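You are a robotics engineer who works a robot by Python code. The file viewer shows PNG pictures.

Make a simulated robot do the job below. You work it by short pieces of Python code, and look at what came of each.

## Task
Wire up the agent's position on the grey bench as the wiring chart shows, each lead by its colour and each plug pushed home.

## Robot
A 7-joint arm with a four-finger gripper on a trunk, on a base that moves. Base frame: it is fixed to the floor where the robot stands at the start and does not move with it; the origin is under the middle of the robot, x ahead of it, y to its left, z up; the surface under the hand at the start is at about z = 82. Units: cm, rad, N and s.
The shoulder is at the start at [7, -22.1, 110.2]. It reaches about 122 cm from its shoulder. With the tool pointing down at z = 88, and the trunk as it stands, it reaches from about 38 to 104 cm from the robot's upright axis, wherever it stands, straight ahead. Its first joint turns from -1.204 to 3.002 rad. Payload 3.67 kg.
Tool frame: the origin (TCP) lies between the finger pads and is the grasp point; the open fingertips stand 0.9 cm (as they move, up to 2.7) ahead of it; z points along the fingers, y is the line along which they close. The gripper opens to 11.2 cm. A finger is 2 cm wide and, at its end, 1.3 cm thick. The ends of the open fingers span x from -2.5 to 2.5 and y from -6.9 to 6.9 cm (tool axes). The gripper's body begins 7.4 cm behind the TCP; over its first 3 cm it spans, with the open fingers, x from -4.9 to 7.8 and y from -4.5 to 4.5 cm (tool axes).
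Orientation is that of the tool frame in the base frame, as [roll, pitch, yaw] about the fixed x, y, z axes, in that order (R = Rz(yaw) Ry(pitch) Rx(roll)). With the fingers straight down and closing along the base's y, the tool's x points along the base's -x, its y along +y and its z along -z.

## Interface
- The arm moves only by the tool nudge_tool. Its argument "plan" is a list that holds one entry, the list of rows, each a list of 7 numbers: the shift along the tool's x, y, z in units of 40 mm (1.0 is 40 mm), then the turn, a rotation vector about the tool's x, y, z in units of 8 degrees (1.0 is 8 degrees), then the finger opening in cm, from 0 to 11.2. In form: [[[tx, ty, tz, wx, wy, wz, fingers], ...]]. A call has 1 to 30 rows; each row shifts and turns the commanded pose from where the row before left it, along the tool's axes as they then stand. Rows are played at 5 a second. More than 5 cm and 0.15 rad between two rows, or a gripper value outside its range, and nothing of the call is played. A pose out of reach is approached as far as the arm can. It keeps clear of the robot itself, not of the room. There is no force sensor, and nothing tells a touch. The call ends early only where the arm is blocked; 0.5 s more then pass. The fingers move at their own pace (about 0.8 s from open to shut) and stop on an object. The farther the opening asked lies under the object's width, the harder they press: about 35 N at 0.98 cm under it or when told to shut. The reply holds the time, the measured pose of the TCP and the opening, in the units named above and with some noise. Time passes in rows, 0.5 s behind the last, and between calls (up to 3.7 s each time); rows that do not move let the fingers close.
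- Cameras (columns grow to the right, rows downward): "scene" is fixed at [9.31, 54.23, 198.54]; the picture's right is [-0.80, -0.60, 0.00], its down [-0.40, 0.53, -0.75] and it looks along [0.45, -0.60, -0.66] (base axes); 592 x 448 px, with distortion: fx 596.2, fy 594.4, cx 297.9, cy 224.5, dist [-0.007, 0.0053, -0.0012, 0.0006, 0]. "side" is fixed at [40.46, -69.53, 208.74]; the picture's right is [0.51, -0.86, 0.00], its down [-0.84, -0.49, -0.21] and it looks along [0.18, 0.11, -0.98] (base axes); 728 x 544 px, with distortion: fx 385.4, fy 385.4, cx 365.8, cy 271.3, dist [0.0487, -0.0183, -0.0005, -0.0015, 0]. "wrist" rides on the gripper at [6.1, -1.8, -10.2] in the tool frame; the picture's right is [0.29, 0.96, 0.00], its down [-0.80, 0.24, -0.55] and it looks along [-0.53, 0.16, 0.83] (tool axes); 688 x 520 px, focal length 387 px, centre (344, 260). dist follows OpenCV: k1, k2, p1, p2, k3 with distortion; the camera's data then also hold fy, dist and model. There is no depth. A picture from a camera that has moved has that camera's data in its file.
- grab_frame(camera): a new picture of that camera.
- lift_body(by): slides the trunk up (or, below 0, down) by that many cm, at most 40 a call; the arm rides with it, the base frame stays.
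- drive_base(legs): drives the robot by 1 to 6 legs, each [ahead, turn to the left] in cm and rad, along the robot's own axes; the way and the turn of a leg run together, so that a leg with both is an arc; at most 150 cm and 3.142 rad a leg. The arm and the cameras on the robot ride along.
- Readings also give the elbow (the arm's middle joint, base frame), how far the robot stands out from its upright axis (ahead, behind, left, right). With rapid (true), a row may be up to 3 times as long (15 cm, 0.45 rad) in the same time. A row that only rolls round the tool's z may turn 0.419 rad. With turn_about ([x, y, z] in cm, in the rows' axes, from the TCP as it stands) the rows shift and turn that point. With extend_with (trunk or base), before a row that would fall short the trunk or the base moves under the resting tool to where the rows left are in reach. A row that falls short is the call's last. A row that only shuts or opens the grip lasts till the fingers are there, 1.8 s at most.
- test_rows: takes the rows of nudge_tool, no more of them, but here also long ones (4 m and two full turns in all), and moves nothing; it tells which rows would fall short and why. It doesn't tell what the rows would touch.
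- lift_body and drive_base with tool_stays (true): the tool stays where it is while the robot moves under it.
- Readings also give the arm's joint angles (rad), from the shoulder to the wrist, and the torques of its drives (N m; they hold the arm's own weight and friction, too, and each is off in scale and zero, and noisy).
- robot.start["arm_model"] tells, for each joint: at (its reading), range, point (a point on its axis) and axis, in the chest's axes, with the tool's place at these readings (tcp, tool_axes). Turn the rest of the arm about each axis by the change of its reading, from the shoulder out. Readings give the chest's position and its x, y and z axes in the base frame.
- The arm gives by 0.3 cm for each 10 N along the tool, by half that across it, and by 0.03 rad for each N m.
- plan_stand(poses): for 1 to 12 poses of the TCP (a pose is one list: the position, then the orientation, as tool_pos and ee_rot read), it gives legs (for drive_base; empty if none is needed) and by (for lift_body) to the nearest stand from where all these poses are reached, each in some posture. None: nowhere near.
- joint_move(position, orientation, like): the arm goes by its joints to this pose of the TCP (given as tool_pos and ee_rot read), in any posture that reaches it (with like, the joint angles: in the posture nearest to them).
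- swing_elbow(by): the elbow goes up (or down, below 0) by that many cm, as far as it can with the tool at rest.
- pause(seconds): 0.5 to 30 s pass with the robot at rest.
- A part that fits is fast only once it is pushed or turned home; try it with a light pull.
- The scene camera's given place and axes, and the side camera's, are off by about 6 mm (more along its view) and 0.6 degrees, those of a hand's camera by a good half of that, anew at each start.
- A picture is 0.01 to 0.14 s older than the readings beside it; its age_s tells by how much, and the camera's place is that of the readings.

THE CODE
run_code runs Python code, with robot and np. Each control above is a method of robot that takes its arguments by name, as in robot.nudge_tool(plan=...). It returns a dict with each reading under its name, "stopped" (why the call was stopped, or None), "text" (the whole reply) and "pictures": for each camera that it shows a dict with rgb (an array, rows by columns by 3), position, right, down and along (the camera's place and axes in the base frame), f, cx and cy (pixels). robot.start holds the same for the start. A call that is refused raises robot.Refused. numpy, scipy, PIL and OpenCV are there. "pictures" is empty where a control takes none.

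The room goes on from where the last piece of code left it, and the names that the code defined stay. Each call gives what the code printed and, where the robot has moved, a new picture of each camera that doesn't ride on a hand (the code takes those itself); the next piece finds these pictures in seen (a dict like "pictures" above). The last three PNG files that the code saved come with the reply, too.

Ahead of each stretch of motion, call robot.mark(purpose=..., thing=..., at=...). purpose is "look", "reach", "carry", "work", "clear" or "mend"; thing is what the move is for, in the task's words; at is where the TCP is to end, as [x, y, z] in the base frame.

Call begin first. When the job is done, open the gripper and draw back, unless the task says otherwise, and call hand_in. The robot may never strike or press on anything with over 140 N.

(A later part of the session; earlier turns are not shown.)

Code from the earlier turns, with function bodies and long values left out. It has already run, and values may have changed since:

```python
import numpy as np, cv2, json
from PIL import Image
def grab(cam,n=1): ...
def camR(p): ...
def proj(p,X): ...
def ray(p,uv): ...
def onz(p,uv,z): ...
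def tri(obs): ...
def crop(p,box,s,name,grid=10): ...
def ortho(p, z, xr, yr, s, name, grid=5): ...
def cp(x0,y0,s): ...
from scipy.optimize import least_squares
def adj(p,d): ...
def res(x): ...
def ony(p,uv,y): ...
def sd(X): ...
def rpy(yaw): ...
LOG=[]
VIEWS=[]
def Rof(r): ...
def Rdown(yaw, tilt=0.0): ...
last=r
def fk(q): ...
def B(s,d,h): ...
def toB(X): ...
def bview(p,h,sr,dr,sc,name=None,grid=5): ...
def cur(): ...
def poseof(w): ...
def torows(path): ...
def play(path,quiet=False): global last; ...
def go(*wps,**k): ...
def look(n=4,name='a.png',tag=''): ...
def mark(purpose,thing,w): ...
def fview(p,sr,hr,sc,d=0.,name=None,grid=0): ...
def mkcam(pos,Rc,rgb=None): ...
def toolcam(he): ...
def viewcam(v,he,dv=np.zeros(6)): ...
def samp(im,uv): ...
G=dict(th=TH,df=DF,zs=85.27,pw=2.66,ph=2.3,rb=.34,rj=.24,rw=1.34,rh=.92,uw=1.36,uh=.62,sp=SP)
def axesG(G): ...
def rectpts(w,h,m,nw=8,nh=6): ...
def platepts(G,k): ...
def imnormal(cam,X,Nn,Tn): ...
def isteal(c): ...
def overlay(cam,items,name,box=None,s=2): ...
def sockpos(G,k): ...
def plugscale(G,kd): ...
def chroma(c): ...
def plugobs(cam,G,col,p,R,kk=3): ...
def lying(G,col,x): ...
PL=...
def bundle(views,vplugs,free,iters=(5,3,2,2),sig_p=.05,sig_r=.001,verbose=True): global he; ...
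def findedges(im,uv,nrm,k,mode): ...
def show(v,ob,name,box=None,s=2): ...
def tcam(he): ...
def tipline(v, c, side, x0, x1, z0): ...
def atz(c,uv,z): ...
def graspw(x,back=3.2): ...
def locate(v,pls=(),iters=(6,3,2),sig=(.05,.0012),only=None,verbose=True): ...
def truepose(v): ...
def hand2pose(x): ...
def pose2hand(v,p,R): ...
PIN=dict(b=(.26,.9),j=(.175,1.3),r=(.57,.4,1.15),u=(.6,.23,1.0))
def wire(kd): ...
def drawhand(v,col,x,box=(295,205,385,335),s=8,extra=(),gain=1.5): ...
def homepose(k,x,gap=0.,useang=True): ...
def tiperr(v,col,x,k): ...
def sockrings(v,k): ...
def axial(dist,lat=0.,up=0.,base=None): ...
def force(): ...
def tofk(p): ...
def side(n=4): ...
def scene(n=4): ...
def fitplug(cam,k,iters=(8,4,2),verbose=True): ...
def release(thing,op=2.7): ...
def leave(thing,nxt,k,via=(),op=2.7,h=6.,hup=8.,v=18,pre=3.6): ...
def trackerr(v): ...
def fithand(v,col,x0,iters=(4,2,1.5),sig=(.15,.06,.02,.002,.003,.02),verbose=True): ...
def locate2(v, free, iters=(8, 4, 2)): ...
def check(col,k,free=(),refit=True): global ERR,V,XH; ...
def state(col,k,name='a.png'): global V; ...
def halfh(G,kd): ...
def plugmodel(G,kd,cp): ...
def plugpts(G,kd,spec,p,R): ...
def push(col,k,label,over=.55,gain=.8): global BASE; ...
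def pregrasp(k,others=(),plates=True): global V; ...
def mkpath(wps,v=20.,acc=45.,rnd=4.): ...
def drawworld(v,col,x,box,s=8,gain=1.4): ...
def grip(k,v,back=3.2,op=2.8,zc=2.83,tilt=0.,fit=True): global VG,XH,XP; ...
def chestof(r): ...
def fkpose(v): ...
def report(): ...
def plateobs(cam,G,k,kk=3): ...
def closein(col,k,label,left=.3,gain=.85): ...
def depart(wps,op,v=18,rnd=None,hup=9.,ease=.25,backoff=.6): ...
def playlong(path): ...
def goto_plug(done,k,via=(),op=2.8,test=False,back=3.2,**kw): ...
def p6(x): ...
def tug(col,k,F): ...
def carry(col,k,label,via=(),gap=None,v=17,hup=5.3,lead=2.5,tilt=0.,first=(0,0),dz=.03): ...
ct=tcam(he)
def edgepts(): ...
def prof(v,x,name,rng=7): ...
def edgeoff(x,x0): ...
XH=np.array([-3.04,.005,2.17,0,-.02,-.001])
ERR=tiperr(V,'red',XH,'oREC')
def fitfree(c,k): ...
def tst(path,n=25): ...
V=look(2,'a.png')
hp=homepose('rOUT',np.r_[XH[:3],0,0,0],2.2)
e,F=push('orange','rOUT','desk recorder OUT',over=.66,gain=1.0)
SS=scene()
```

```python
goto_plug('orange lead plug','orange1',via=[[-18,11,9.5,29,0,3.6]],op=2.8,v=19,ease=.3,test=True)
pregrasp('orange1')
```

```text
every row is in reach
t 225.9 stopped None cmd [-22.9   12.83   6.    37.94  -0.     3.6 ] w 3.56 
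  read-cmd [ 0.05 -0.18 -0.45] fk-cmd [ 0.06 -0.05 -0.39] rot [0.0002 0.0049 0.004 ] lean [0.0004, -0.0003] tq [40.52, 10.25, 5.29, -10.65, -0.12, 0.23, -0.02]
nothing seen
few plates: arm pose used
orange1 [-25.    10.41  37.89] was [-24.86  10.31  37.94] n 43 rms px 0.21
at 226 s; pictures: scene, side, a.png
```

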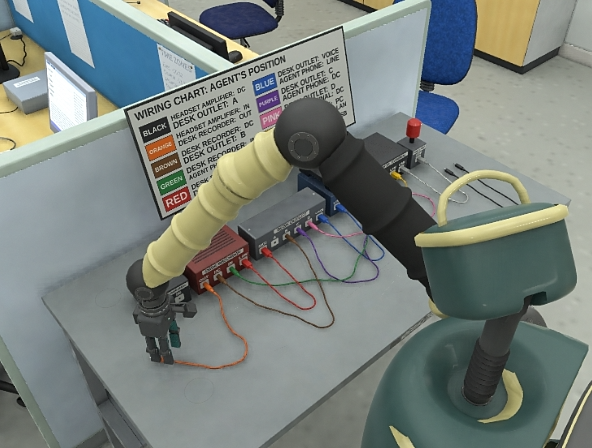

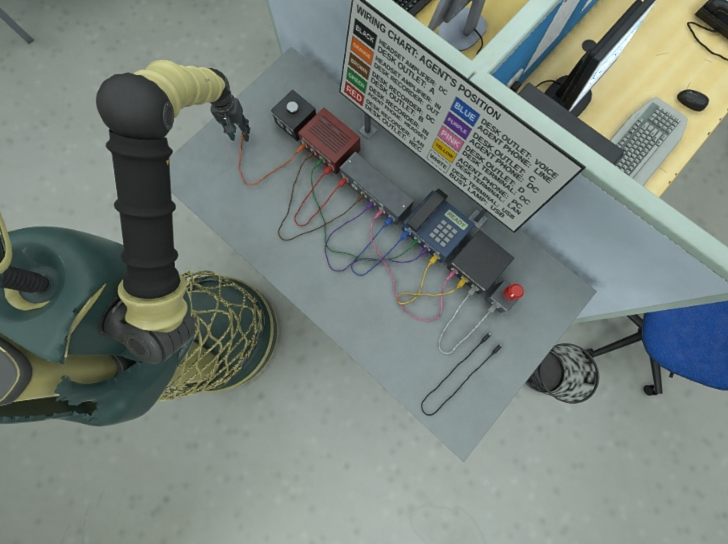

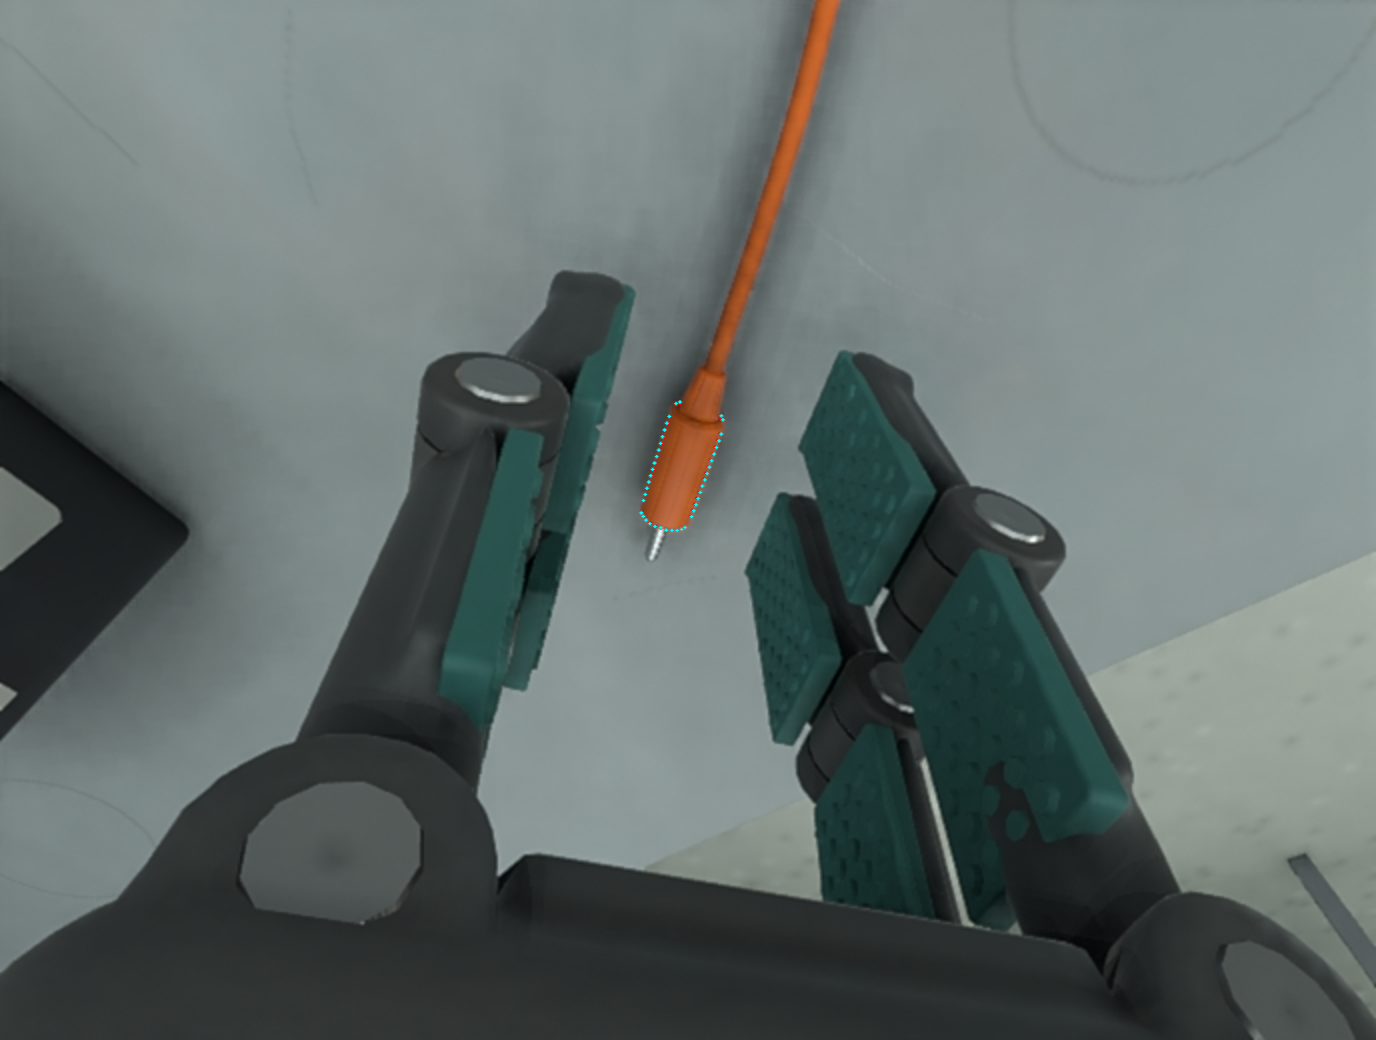

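```python
for L_ in LOG[-26:]:
    r=L_['r']; print(r['time'],np.round(L_['cmd'][:4],1),np.round(toB(np.array(r['tool_pos']))-L_['cmd'][:3],2),r['chest position'],r['trunk travel left (down, up)'])
print(np.mean([toB(np.array(robot.grab_frame(camera='wrist')['tool_pos'])) for _ in range(6)],0) if 'tool_pos' in robot.grab_frame(camera='wrist') else 'no reading')
```

```text
169.0 [23.9  3.3  5.2 -0.2] [-0.06  0.35 -0.16] [12.86, -0.05, 110.27] [-55.0, 29.0]
169.6 [23.9  4.1  5.2 -0.2] [-0.06 -0.48 -0.2 ] [12.93, 0.01, 110.2] [-55.0, 29.0]
172.9 [-5.1 10.1  6.   9.6] [-0.11 -0.06 -0.16] [12.98, -0.01, 110.13] [-55.0, 29.0]
174.8 [-5.1 10.1  2.5 10.4] [ 0.06 -0.16 -0.14] [12.96, 0.01, 110.13] [-55.0, 29.0]
176.7 [ 0.4  5.4  5.1 -0.2] [-0.11 -0.4  -0.06] [13.0, 0.02, 110.13] [-55.0, 29.0]
177.9 [ 0.5  3.2  5.  -0.2] [-0.21  0.39 -0.09] [12.77, 0.1, 110.28] [-55.0, 29.0]
178.5 [ 0.4  4.   5.  -0.2] [-0.2  -0.39 -0.13] [12.95, 0.0, 110.3] [-55.0, 29.0]
181.3 [-15.5  10.8   6.  -22.8] [ 0.05 -0.16  0.02] [12.9, 0.0, 110.33] [-55.0, 29.0]
183.4 [-15.5  10.9   2.5 -22.9] [-0.05 -0.28 -0.13] [12.87, 0.04, 110.35] [-55.0, 29.0]
187.2 [15.5  5.7  5.2 -0.2] [-0.07 -0.14 -0.26] [12.86, 0.04, 110.33] [-55.0, 29.0]
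188.7 [15.5  3.1  5.2 -0.2] [ 0.03  0.35 -0.24] [12.79, -0.02, 110.21] [-55.0, 29.0]
189.4 [15.5  4.   5.2 -0.2] [ 0.01 -0.43 -0.29] [13.04, -0.06, 110.28] [-55.0, 29.0]
192.8 [-14.1   8.7   6.   67.5] [-0.01 -0.34 -0.18] [12.97, -0.04, 110.31] [-55.0, 29.0]
194.5 [-14.2   9.    2.6  67.9] [-0.12 -0.19 -0.13] [12.96, -0.02, 110.31] [-55.0, 29.0]
198.2 [ 8.8  5.9  5.2 -0.2] [-0.11 -0.29 -0.08] [12.92, -0.06, 110.06] [-55.0, 29.0]
199.7 [ 8.8  3.4  5.2 -0.2] [ 0.02  0.42 -0.19] [12.78, 0.01, 110.04] [-55.0, 29.0]
200.4 [ 8.8  4.3  5.2 -0.2] [-0.08 -0.45 -0.21] [12.9, -0.09, 110.04] [-55.0, 29.0]
206.7 [-27.2  -4.5   6.  187.1] [-0.07 -0.09 -0.06] [12.83, -0.05, 110.12] [-55.0, 29.0]
208.5 [-27.4  -4.3   2.5 186.7] [-0.03 -0.26 -0.1 ] [12.83, -0.06, 110.09] [-55.0, 29.0]
215.1 [-6.  16.   9.5  6. ] [-0.09 -0.16 -0.14] [12.83, -0.05, 110.09] [-55.0, 29.0]
218.0 [11.  17.  11.5  6. ] [-0.14 -0.5  -0.33] [13.02, 0.0, 110.29] [-55.0, 29.0]
220.3 [-3.7  6.   5.2 -0.2] [-0.05 -0.47 -0.23] [13.02, 0.01, 110.29] [-55.0, 29.0]
220.8 [-3.8  5.8  5.3 -0.2] [-0.   -0.32 -0.33] [13.04, 0.01, 110.29] [-55.0, 29.0]
222.4 [-3.9  3.4  5.4 -0.2] [-0.06  0.41 -0.4 ] [12.92, 0.04, 110.18] [-55.0, 29.0]
223.0 [-3.9  4.2  5.4 -0.2] [-0.07 -0.38 -0.44] [13.11, -0.1, 110.13] [-55.0, 29.0]
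225.9 [-22.9  12.8   6.   37.9] [ 0.05 -0.18 -0.45] [12.96, -0.02, 110.16] [-55.0, 29.0]
no reading
at 226 s; pictures: none, as the robot has not moved
```

```python
VGo=VG
grip('orange1',V,back=3.2,op=2.8,zc=3.07)
assert 1.0<VG['w']<1.4,VG['w']
ims=[np.array(Image.fromarray(np.clip(v['rgb'][205:345,295:380]*1.2,0,255).astype(np.uint8)).resize((510,840),Image.BICUBIC)) for v in (VIEWS[58],VGo,VG)]
Image.fromarray(np.hstack(ims)).save('b.png')
```

```text
t 227.6 stopped None cmd [-23.08  12.96   2.79  37.89  -0.     0.  ] w 1.26 
  read-cmd [ 0.13 -0.31 -0.45] fk-cmd [ 0.03 -0.16 -0.3 ] rot [0.0008 0.003  0.0024] lean [0.0001, -0.0002] tq [38.73, 10.29, 4.55, -10.27, -0.05, 0.19, -0.07]
as it lay [-3.096e+00  8.900e-02  2.289e+00  1.000e-03 -3.000e-03  2.000e-03] tcp over bench by joints 2.628 by command 3.020
in hand [-3.266e+00  7.900e-02  2.285e+00  0.000e+00 -3.000e-03  5.000e-03] prior [-3.096e+00  0.000e+00  2.289e+00  0.000e+00 -3.000e-03  0.000e+00] n 12 rms px 0.25
at 228 s; pictures: scene, side, b.png
```

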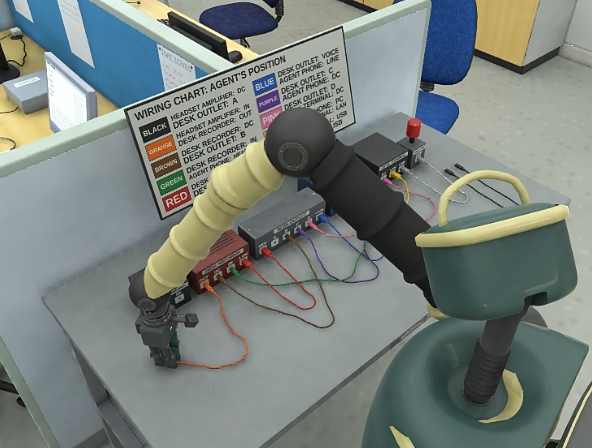

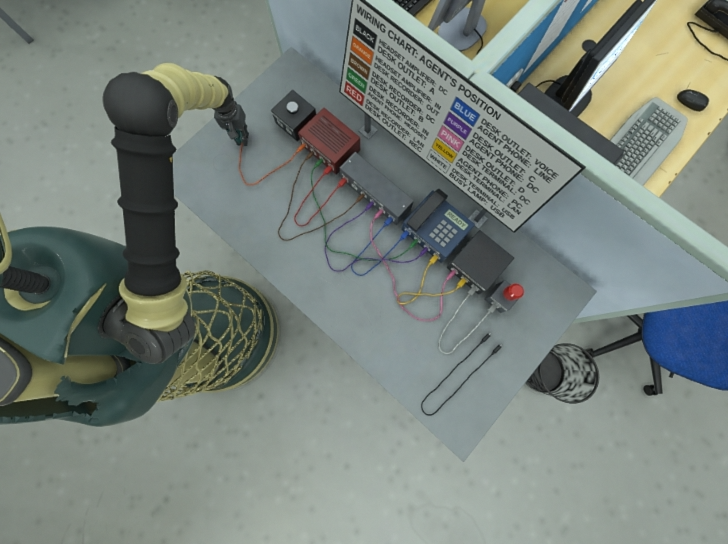

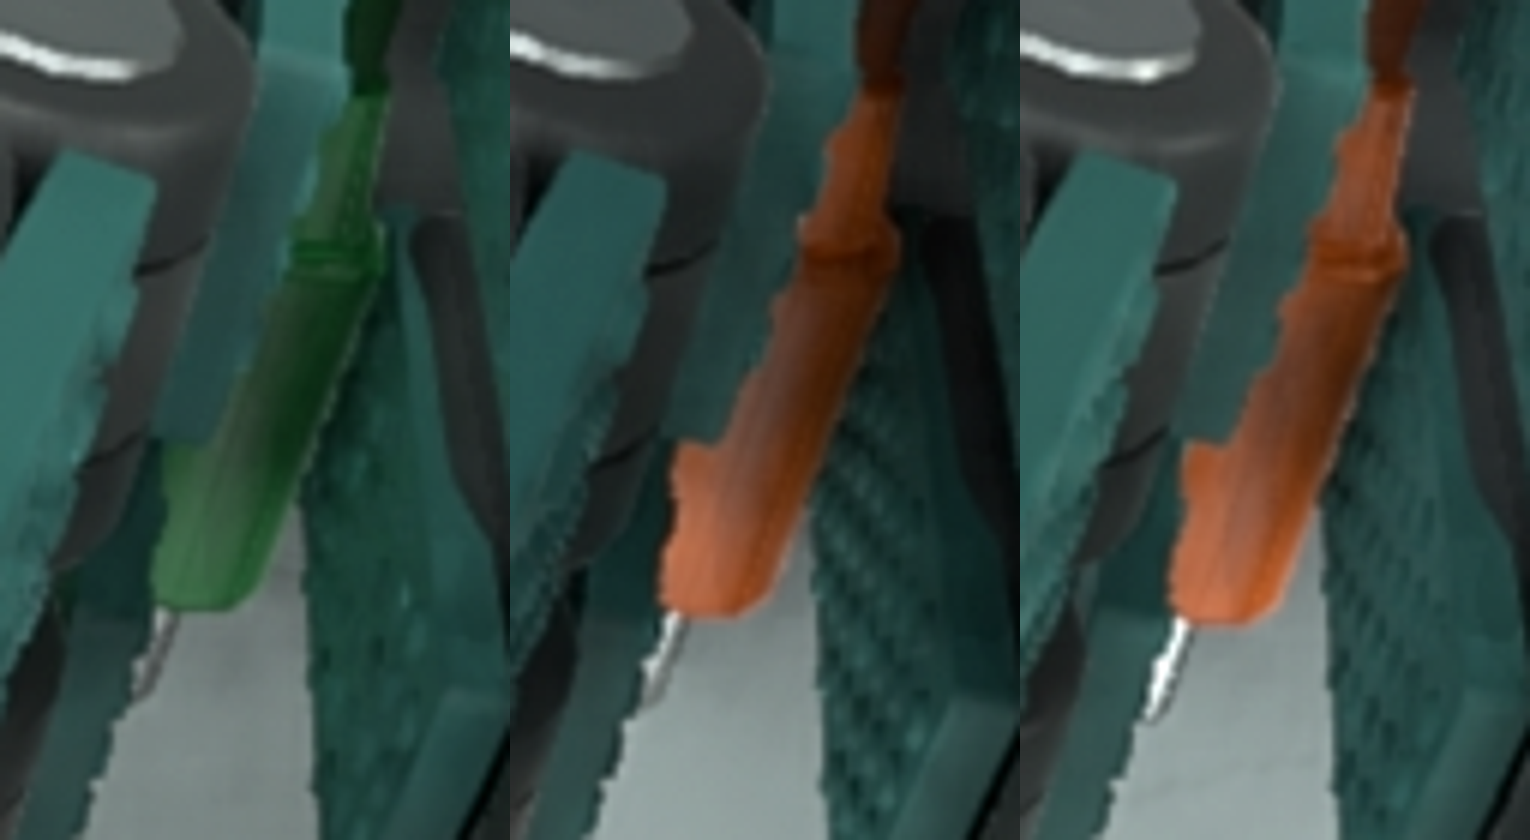

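```python
def roundE(kd):
    r,Lb=G[kd+'_r'],G[kd+'_L']; pr,pl_=PIN[kd]; E=[]
    E+=[((pl_-.04,y,.1),(0,1,0),'pintip') for y in (-.02,.03,.08)]
    E+=[((x,pr,.02),(1,0,0),'pinside') for x in np.linspace(.55,pl_-.25,4)]
    E+=[((0,r*np.sin(a),r*np.cos(a)),(0,np.cos(a),-np.sin(a)),'front') for a in np.linspace(.15,.6,4)]
    E+=[((x,r,.03),(1,0,0),'sideF') for x in np.linspace(-.1,-.7,4)]
    E+=[((x,r,.03),(1,0,0),'sideR') for x in np.linspace(-1.9,-2.5,4)]
    E+=[((-Lb,.42*np.sin(a),.42*np.cos(a)),(0,np.cos(a),-np.sin(a)),'ring') for a in np.linspace(.15,.7,4)]
    E+=[((-Lb-1.1,.27*np.sin(a),.27*np.cos(a)),(0,np.cos(a),-np.sin(a)),'boot') for a in np.linspace(.1,.8,3)]
    return E
E=roundE('j'); names=['pintip','pinside','front','sideF','sideR','ring','boot']
xo=np.array([-3.2,.02,2.11,0,0,-.002])
def plotprof(rows,name='a.png'):
    im=np.full((len(rows)*250,len(names)*250,3),255,np.uint8)
    for j,n in enumerate(names):
        for i,(v,x) in enumerate(rows):
            ss,pr,nr=prof(v,x,n,6); ox,oy=j*250+125,i*250+240
            for s in range(-6,7): cv2.line(im,(ox+s*20,oy),(ox+s*20,oy-220),(0,0,0) if s==0 else (215,215,215),1)
            for k,cn in enumerate([(255,0,0),(0,160,0),(0,0,255)]):
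                cv2.polylines(im,[np.stack([ox+ss*20,oy-pr[:,k]*.85],1).astype(np.int32)],False,cn,2,cv2.LINE_AA)
            cv2.putText(im,n+' '+str(np.round(nr,1)),(ox-110,oy-222),0,.5,(0,0,0),1)
    Image.fromarray(im).save(name)
plotprof([(VGo,xo),(VG,xo)])
```

```text
at 228 s; pictures: a.png
```

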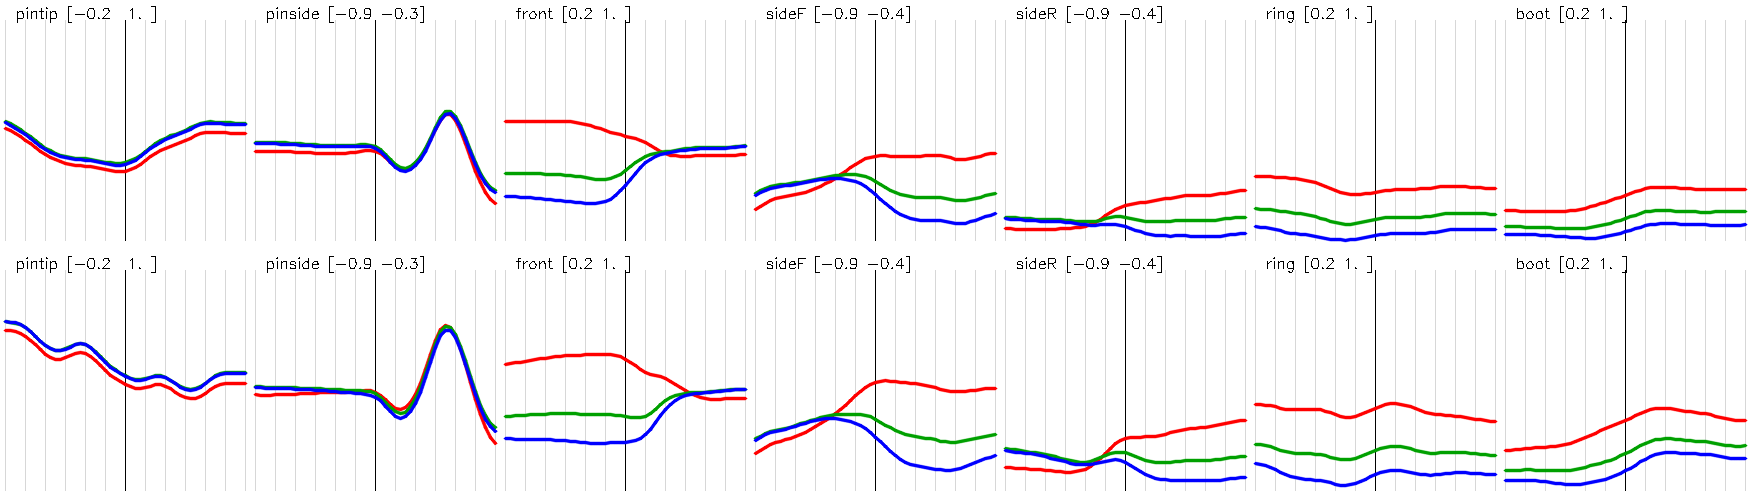

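```python
def edgeoff(x,x0):
    p,R=hand2pose(x); p0,R0=hand2pose(x0); o={}
    for P,D,n in E:
        X0=p0+R0@np.array(P); u=proj(ct,X0[None])[0]; u2=proj(ct,(X0+.05*R0@np.array(D))[None])[0]; t=(u2-u)/np.linalg.norm(u2-u); nr=np.array([-t[1],t[0]])
        o.setdefault(n,[]).append((proj(ct,(p+R@np.array(P))[None])[0]-u)@nr)
    return np.array([np.mean(o[n]) for n in names])
obs=np.array([2.3,-.2,1.35,-.1,0,-.1,0]); sg=np.array([.6,.15,.15,.2,.3,.25,.3])
for sz,sp in ((.08,.2),(.3,.2),(.3,.003)):
    f=lambda x:np.r_[(edgeoff(x,xo)-obs)/sg,(x-xo)/[.3,.015,3,.002,sp,.01],(x[2]-2.0*np.sin(x[4])-2.12)/sz]
    s=least_squares(f,xo); print(np.round(s.x,3),'pitch deg',np.degrees(s.x[4]).round(1),'tip z',(s.x[2]+1.3*np.sin(s.x[4])).round(3),np.round(s.fun,1),np.sqrt(np.diag(np.linalg.inv(s.jac.T@s.jac))).round(3))
```

```text
[-3.248  0.016  2.061 -0.    -0.038 -0.006] pitch deg -2.2 tip z 2.011 [ 0.2 -0.1 -0.2 -0.2  0.2  0.7 -0.6 -0.2 -0.2 -0.  -0.  -0.2 -0.4  0.2] [0.038 0.009 0.042 0.002 0.01  0.005]
[-3.259  0.019  2.072 -0.    -0.041 -0.007] pitch deg -2.3 tip z 2.019 [ 0.2 -0.1 -0.2 -0.2  0.3  0.7 -0.5 -0.2 -0.1 -0.  -0.  -0.2 -0.5  0.1] [0.053 0.012 0.057 0.002 0.013 0.005]
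[-3.115e+00 -9.000e-03  1.928e+00 -0.000e+00 -2.000e-03  4.000e-03] pitch deg -0.1 tip z 1.925 [-1.3 -0.3 -0.7 -0.6  0.2  1.8 -0.4  0.3 -2.  -0.1 -0.  -0.8  0.6 -0.6] [0.027 0.008 0.035 0.002 0.003 0.004]
at 228 s; pictures: none, as the robot has not moved
```

```python
XH=np.array([-3.25,.016,2.065,0,-.038,-.005])
carry('orange','aIN','headset amplifier IN',via=[[-12.5,11.5,6,4]],hup=5.6,first=(1.5,0),v=14,tilt=-1.8,dz=.3)
check('orange','aIN',refit=False)
```

```text
t 230.1 stopped None cmd [-11.3    5.89   5.4   -0.22  -1.8    0.  ] w 1.26 
  read-cmd [ 0.08 -0.25 -0.45] fk-cmd [ 0.1  -0.15 -0.44] rot [0.001  0.0021 0.0018] lean [0.0001, -0.0002] tq [43.31, 5.12, 2.93, -11.1, -0.27, 0.32, 0.18]
locate dv(s,d,h) [ 0.016 -0.07   0.057] [-0.      0.0001 -0.0006] rms px 0.21 [('aIN', 21), ('rOUT', 20), ('rDC', 12)]
tip: right 0.137 up -0.085 | shoulder gap 1.981 | roll -0.07 pitch(down) -0.25 yaw(left) -0.42
force [0.8 1. ]
at 230 s; pictures: scene, side, a.png, b.png
```

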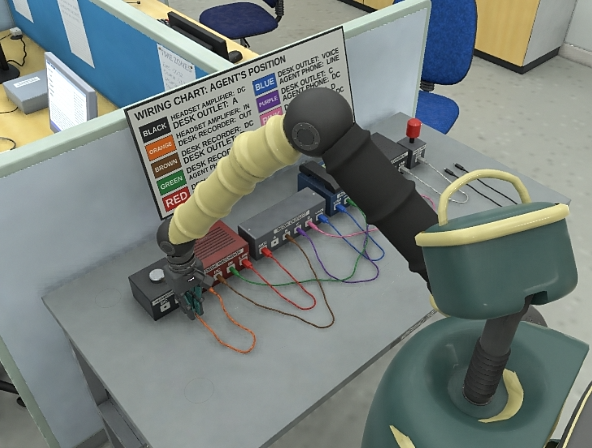

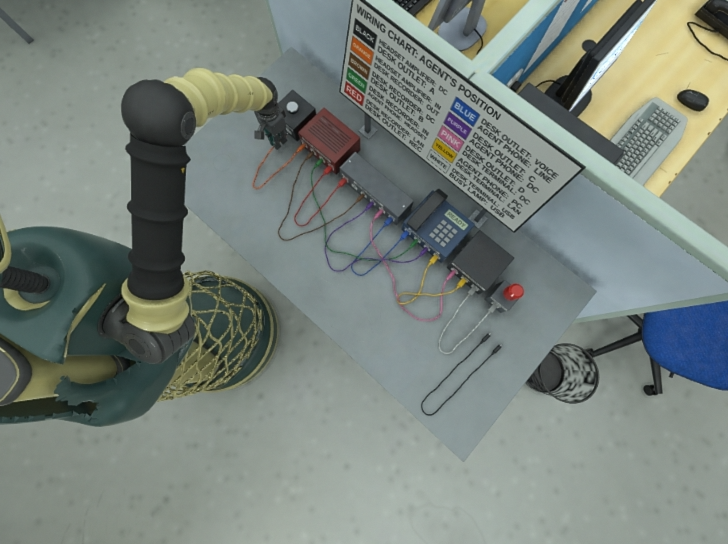

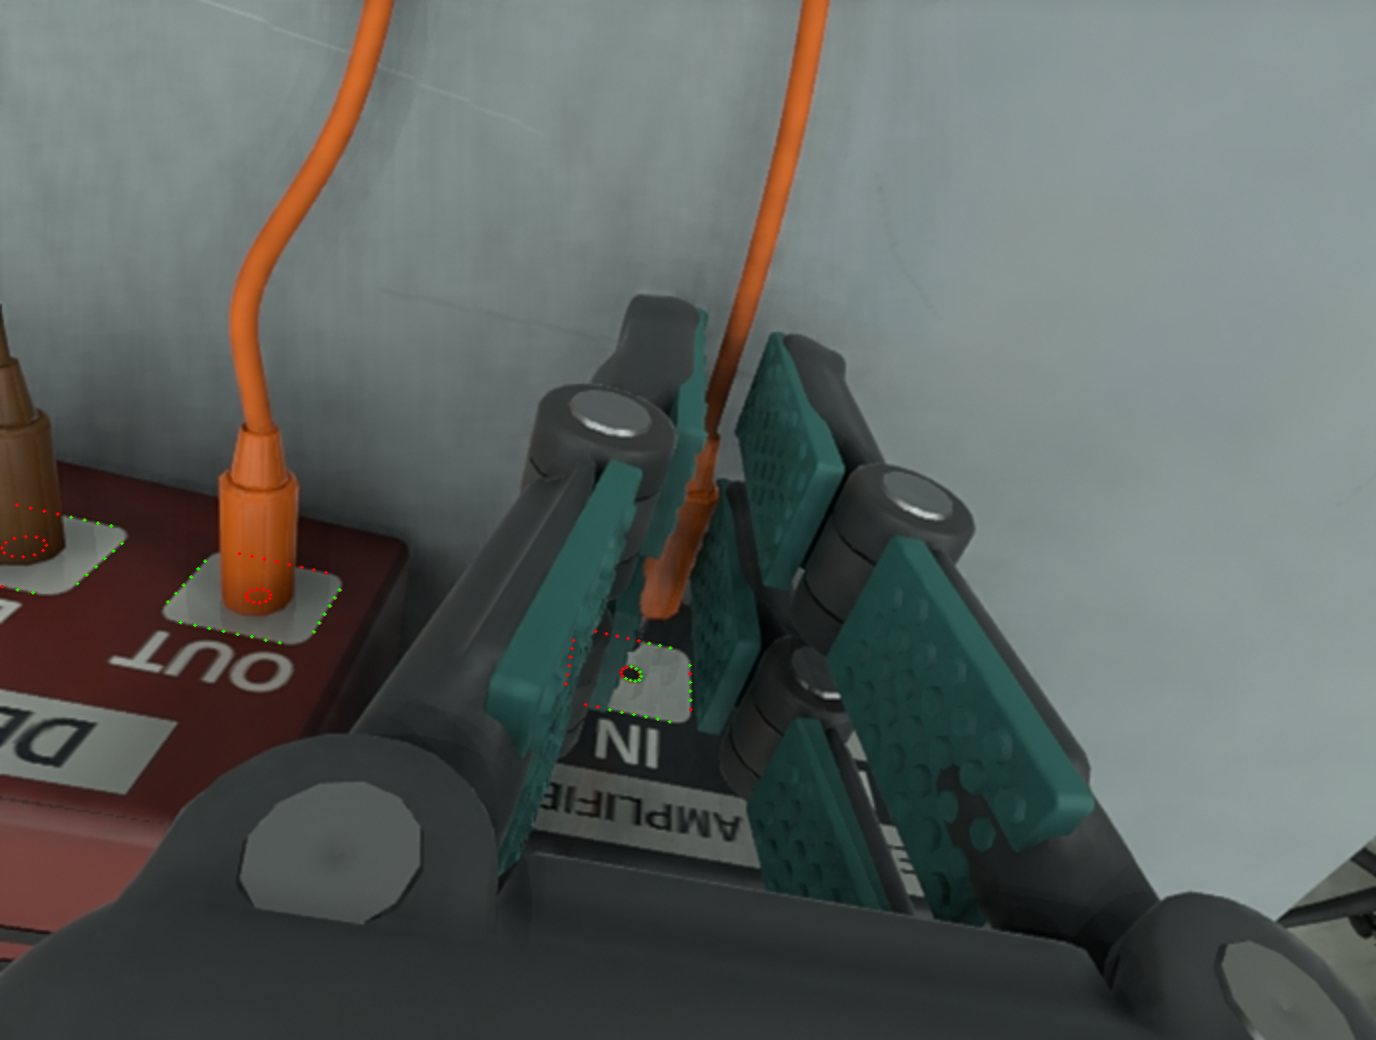

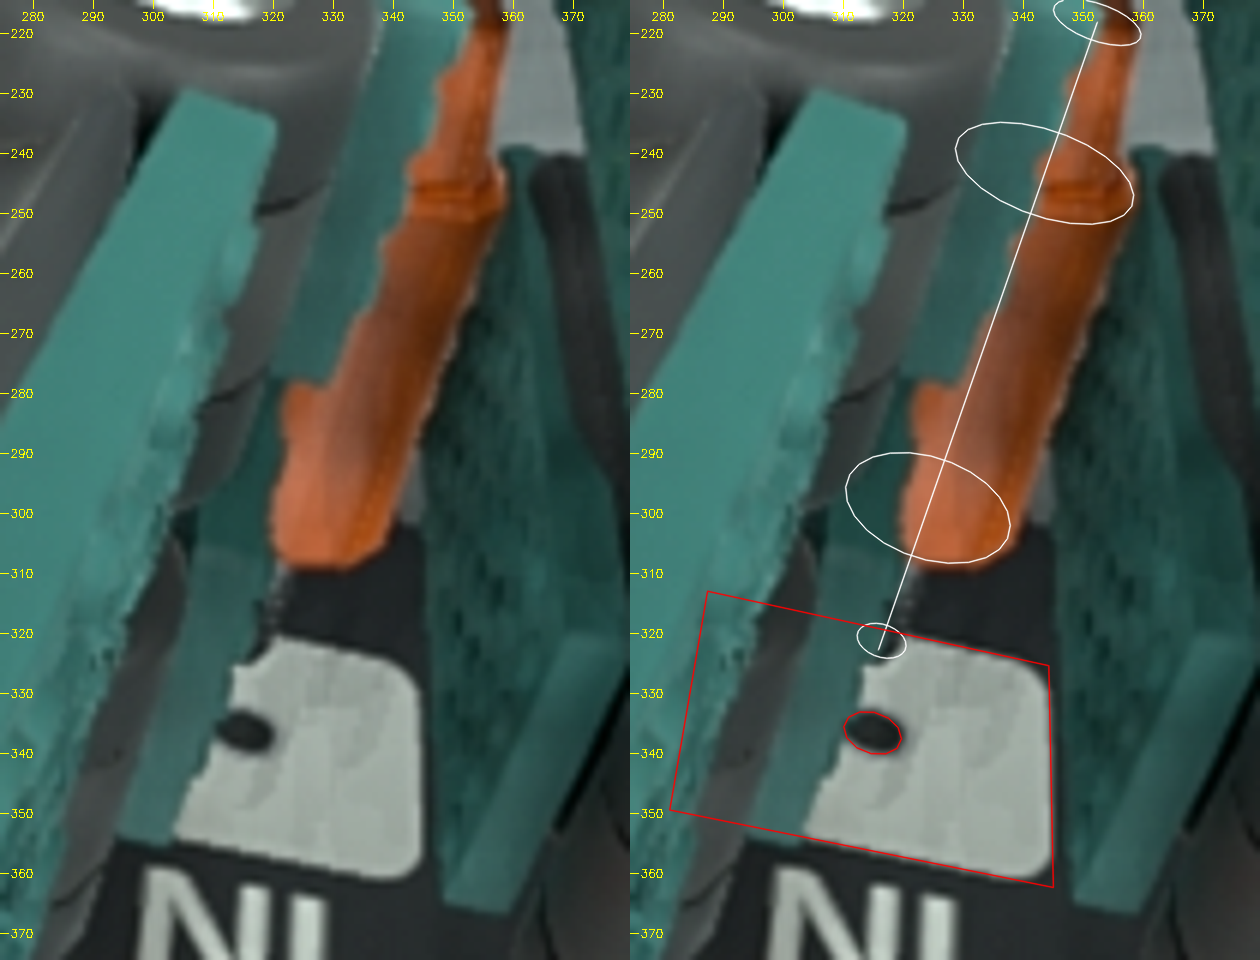

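```python
closein('orange','aIN','headset amplifier IN',left=.25,gain=.85)
if abs(ERR[0][0])<.11 and abs(ERR[0][2])<.12:
    e,F=push('orange','aIN','headset amplifier IN',over=.66,gain=.9)
    if abs(e[1])<.13 and F[0]>9: tug('orange','aIN',F)
```

```text
t 230.8 stopped None cmd [-11.41   5.46   5.48  -0.22  -1.8    0.  ] w 1.26 
  read-cmd [ 0.08 -0.39 -0.38] fk-cmd [ 0.14 -0.25 -0.52] rot [0.0018 0.0027 0.0012] lean [0.0004, -0.0002] tq [42.99, 5.26, 2.12, -11.12, 0.03, 0.27, -0.01]
locate dv(s,d,h) [ 0.043 -0.091  0.12 ] [ 0.0002 -0.0002 -0.0012] rms px 0.24 [('aIN', 13), ('rOUT', 20), ('rDC', 12)]
tip: right 0.090 up -0.035 | shoulder gap 1.434 | roll -0.10 pitch(down) -0.23 yaw(left) -0.42
force [-0.4 -0.8]
t 232.1 stopped None cmd [-11.49   3.36   5.51  -0.22  -1.8    0.  ] w 1.26 
  read-cmd [ 0.02  0.43 -0.34] fk-cmd [ 0.02  0.31 -0.6 ] rot [0.0033 0.016  0.0011] lean [-0.0006, -0.0001] tq [46.69, 7.44, 0.45, -20.53, -1.08, 3.0, 0.16]
tip: right -0.061 up -0.021 | shoulder gap 0.006 | roll -0.24 pitch(down) 0.52 yaw(left) -0.38
force [12.6  0.1]
t 232.7 stopped None cmd [-11.49   4.14   5.51  -0.22  -1.8    0.  ] w 1.26 
  read-cmd [ 0.05 -0.33 -0.37] fk-cmd [ 0.08 -0.31 -0.5 ] rot [-0.0002  0.0057 -0.0005] lean [0.001, -0.0003] tq [45.67, 4.93, 2.84, -10.71, 0.38, -1.49, 0.15]
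tip: right -0.071 up 0.020 | shoulder gap 0.018 | roll -0.01 pitch(down) -0.04 yaw(left) -0.24
force [-7.7  0.8]
at 233 s; pictures: scene, side, a.png, b.png
```

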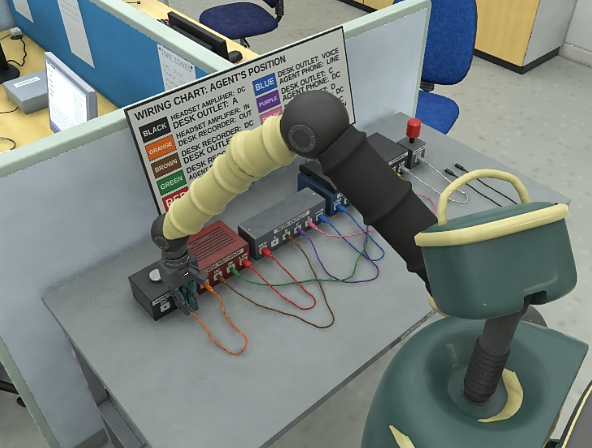

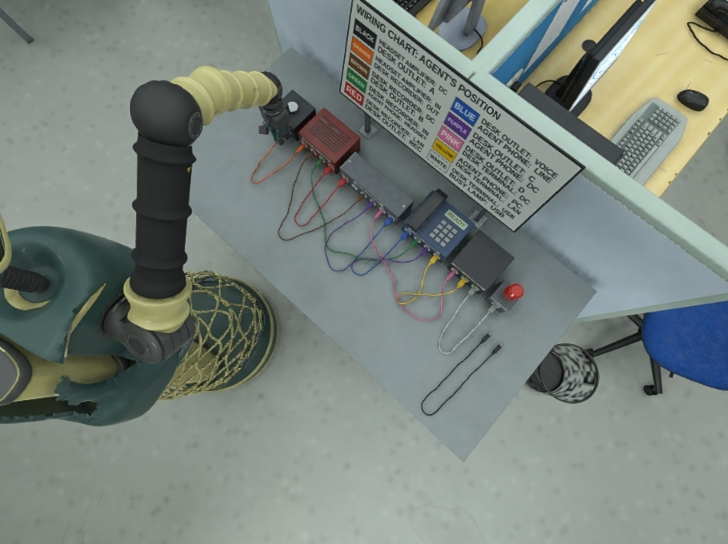

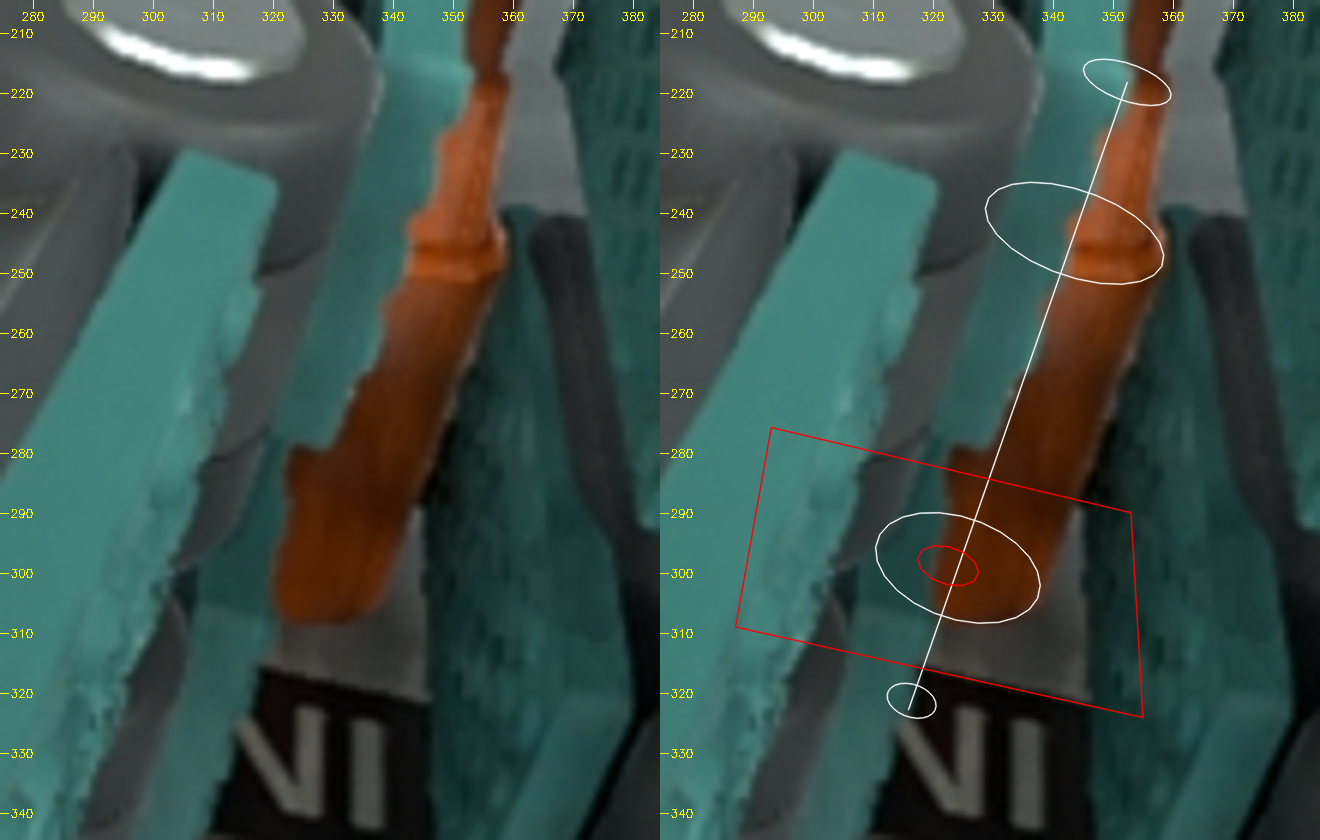

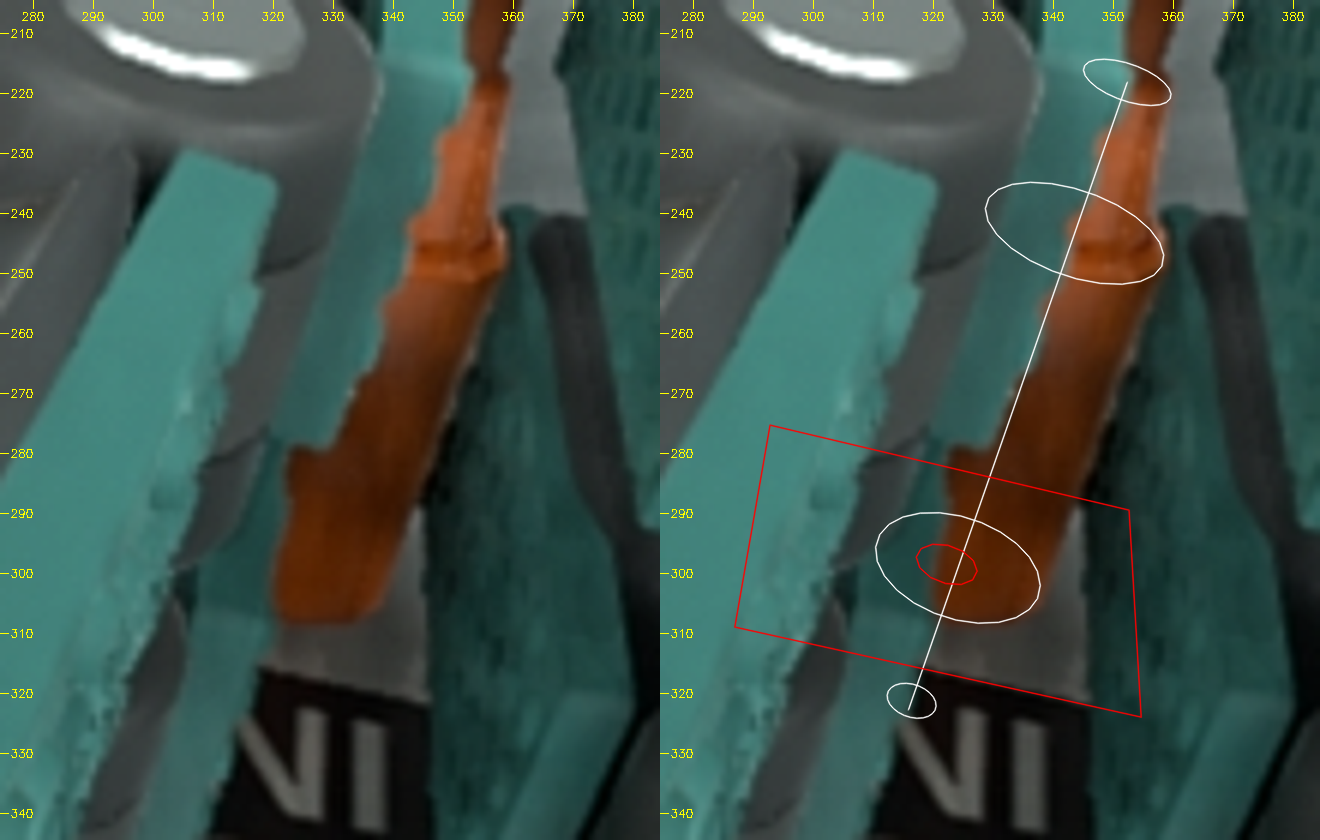

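```python
for L_ in LOG:
    r=L_['r']
    if L_['cmd'][0]>60: print(r['time'],np.round(L_['cmd'][:4],1),np.round(r['tool_pos']),np.round(r['elbow']),r['chest position'],r['chest axes'][2],r['robot x, y, heading'],np.round(r['joint angles'],2))
print(last['elbow'],last['robot x, y, heading'],last['stands out'])
DS=side(); bview(DS,.55,(-40,105),(-15,50),10,'a.png',1)
for k in ('black1','black2'): fitplug(DS,k,(2,1.5))
Image.fromarray(DS['rgb'][150:520,0:560]).resize((1400,925),Image.BICUBIC).save('b.png')
```

```text
23.1 [63.7  5.9  5.1 -0.3] [ 73. -80.  87.] [ 42. -59. 140.] [12.89, -0.09, 110.17] [0.0, -0.0008, 1.0] [13.14, 0.03, 0.008] [ 2.58  0.74 -0.49  1.49 -0.36 -0.81 -0.37]
24.9 [63.8  3.3  5.1 -0.3] [ 75. -81.  87.] [ 44. -59. 139.] [12.83, -0.01, 110.29] [-0.0011, -0.0002, 1.0] [13.13, 0.03, 0.006] [ 2.53  0.74 -0.44  1.42 -0.35 -0.86 -0.37]
25.6 [63.8  4.1  5.1 -0.3] [ 75. -81.  87.] [ 44. -59. 139.] [12.85, -0.11, 110.19] [0.0001, -0.0008, 1.0] [13.15, 0.03, 0.008] [ 2.54  0.74 -0.46  1.44 -0.35 -0.84 -0.37]
28.3 [66.7 14.6  6.   5. ] [ 64. -81.  88.] [ 36. -59. 143.] [12.83, -0.07, 110.16] [0.0002, -0.0005, 1.0] [13.14, 0.03, 0.008] [ 2.77  0.76 -0.66  1.64 -0.42 -0.76 -0.49]
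30.2 [67.2 14.7  2.5 10.6] [ 64. -82.  85.] [ 36. -61. 140.] [12.85, -0.1, 110.24] [0.0003, -0.0007, 1.0] [13.14, 0.03, 0.008] [ 2.74  0.81 -0.64  1.63 -0.48 -0.72 -0.56]
40.8 [ 67.5  13.4   6.  -59.1] [ 65. -82.  88.] [ 46. -53. 144.] [12.91, -0.13, 110.27] [0.0002, -0.0005, 1.0] [13.14, 0.03, 0.008] [ 2.54  0.58 -0.78  1.6   0.1  -0.74  0.23]
42.6 [ 67.5  13.2   2.5 -64.1] [ 65. -82.  85.] [ 48. -54. 141.] [12.92, -0.16, 110.26] [0.0003, -0.0008, 1.0] [13.14, 0.03, 0.008] [ 2.48  0.6  -0.75  1.59  0.14 -0.7   0.29]
64.7 [80.5  6.2  5.2 -0.2] [ 70. -96.  87.] [ 42. -62. 136.] [12.9, -2.28, 110.41] [0.0006, -0.0211, 0.9998] [13.14, 0.03, 0.008] [ 2.52  0.84 -0.59  1.2  -0.2  -0.92 -0.64]
66.3 [80.7  5.7  5.1 -0.2] [ 70. -97.  87.] [ 42. -62. 135.] [13.01, -2.17, 110.4] [0.0003, -0.0193, 0.9998] [13.14, 0.03, 0.008] [ 2.5   0.85 -0.58  1.17 -0.2  -0.94 -0.65]
67.1 [80.5  5.5  5.2 -0.2] [ 70. -97.  87.] [ 43. -62. 135.] [12.89, -2.01, 110.44] [0.0002, -0.0187, 0.9998] [13.14, 0.03, 0.008] [ 2.5   0.84 -0.57  1.17 -0.2  -0.94 -0.65]
68.4 [80.6  3.8  5.1 -0.2] [ 71. -97.  87.] [ 44. -63. 133.] [12.95, -1.5, 110.3] [-0.0006, -0.0133, 0.9999] [13.13, 0.03, 0.006] [ 2.44  0.86 -0.53  1.1  -0.2  -0.98 -0.65]
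69.0 [80.6  4.6  5.1 -0.2] [ 71. -97.  87.] [ 43. -63. 133.] [12.98, -1.45, 110.34] [0.0003, -0.0126, 0.9999] [13.15, 0.03, 0.008] [ 2.45  0.86 -0.54  1.11 -0.2  -0.97 -0.65]
69.4 [80.6  4.7  5.1 -0.2] [ 71. -97.  87.] [ 43. -63. 134.] [12.89, -1.63, 110.45] [0.0006, -0.0152, 0.9999] [13.15, 0.03, 0.008] [ 2.47  0.86 -0.55  1.12 -0.2  -0.96 -0.65]
80.5 [72.1  5.7  5.1 -0.2] [ 71. -88.  87.] [ 53. -53. 137.] [12.98, -0.16, 110.09] [0.0002, -0.0011, 1.0] [13.14, 0.03, 0.008] [ 2.32  0.59 -0.77  1.31  0.3  -0.9  -0.9 ]
82.2 [72.2  3.2  5.1 -0.2] [ 73. -89.  87.] [ 53. -54. 135.] [12.77, -0.03, 110.2] [-0.0009, 0.0001, 1.0] [13.13, 0.03, 0.006] [ 2.27  0.6  -0.74  1.23  0.3  -0.95 -0.87]
82.9 [72.2  4.2  5.1 -0.2] [ 73. -89.  87.] [ 53. -53. 136.] [13.01, -0.19, 110.12] [0.0005, -0.0013, 1.0] [13.16, 0.03, 0.008] [ 2.29  0.6  -0.74  1.26  0.3  -0.92 -0.87]
109.5 [67.9  6.   5.1 -0.2] [ 72. -84.  87.] [ 53. -51. 139.] [13.01, -0.12, 110.31] [0.0002, -0.0009, 1.0] [13.14, 0.03, 0.008] [ 2.35  0.54 -0.74  1.41  0.29 -0.85 -0.86]
111.0 [68.   3.5  5.1 -0.2] [ 74. -85.  87.] [ 54. -51. 137.] [12.75, 0.07, 110.1] [-0.0011, 0.0001, 1.0] [13.13, 0.03, 0.006] [ 2.31  0.55 -0.72  1.34  0.29 -0.89 -0.84]
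111.7 [68.   4.3  5.1 -0.2] [ 74. -85.  87.] [ 54. -51. 138.] [12.93, -0.12, 110.19] [0.0002, -0.0008, 1.0] [13.15, 0.03, 0.008] [ 2.32  0.55 -0.73  1.36  0.29 -0.87 -0.84]
[58.96, -16.92, 144.45] [13.15, 0.03, 0.008] [84.7, 28.0, 30.0, 30.0]
black1 [85.11  8.98 -5.49] was [85.09  9.09 -5.57] n 43 rms px 0.11
black2 [89.88  9.43 -5.54] was [89.86  9.54 -5.58] n 43 rms px 0.1
at 233 s; pictures: a.png, b.png
```

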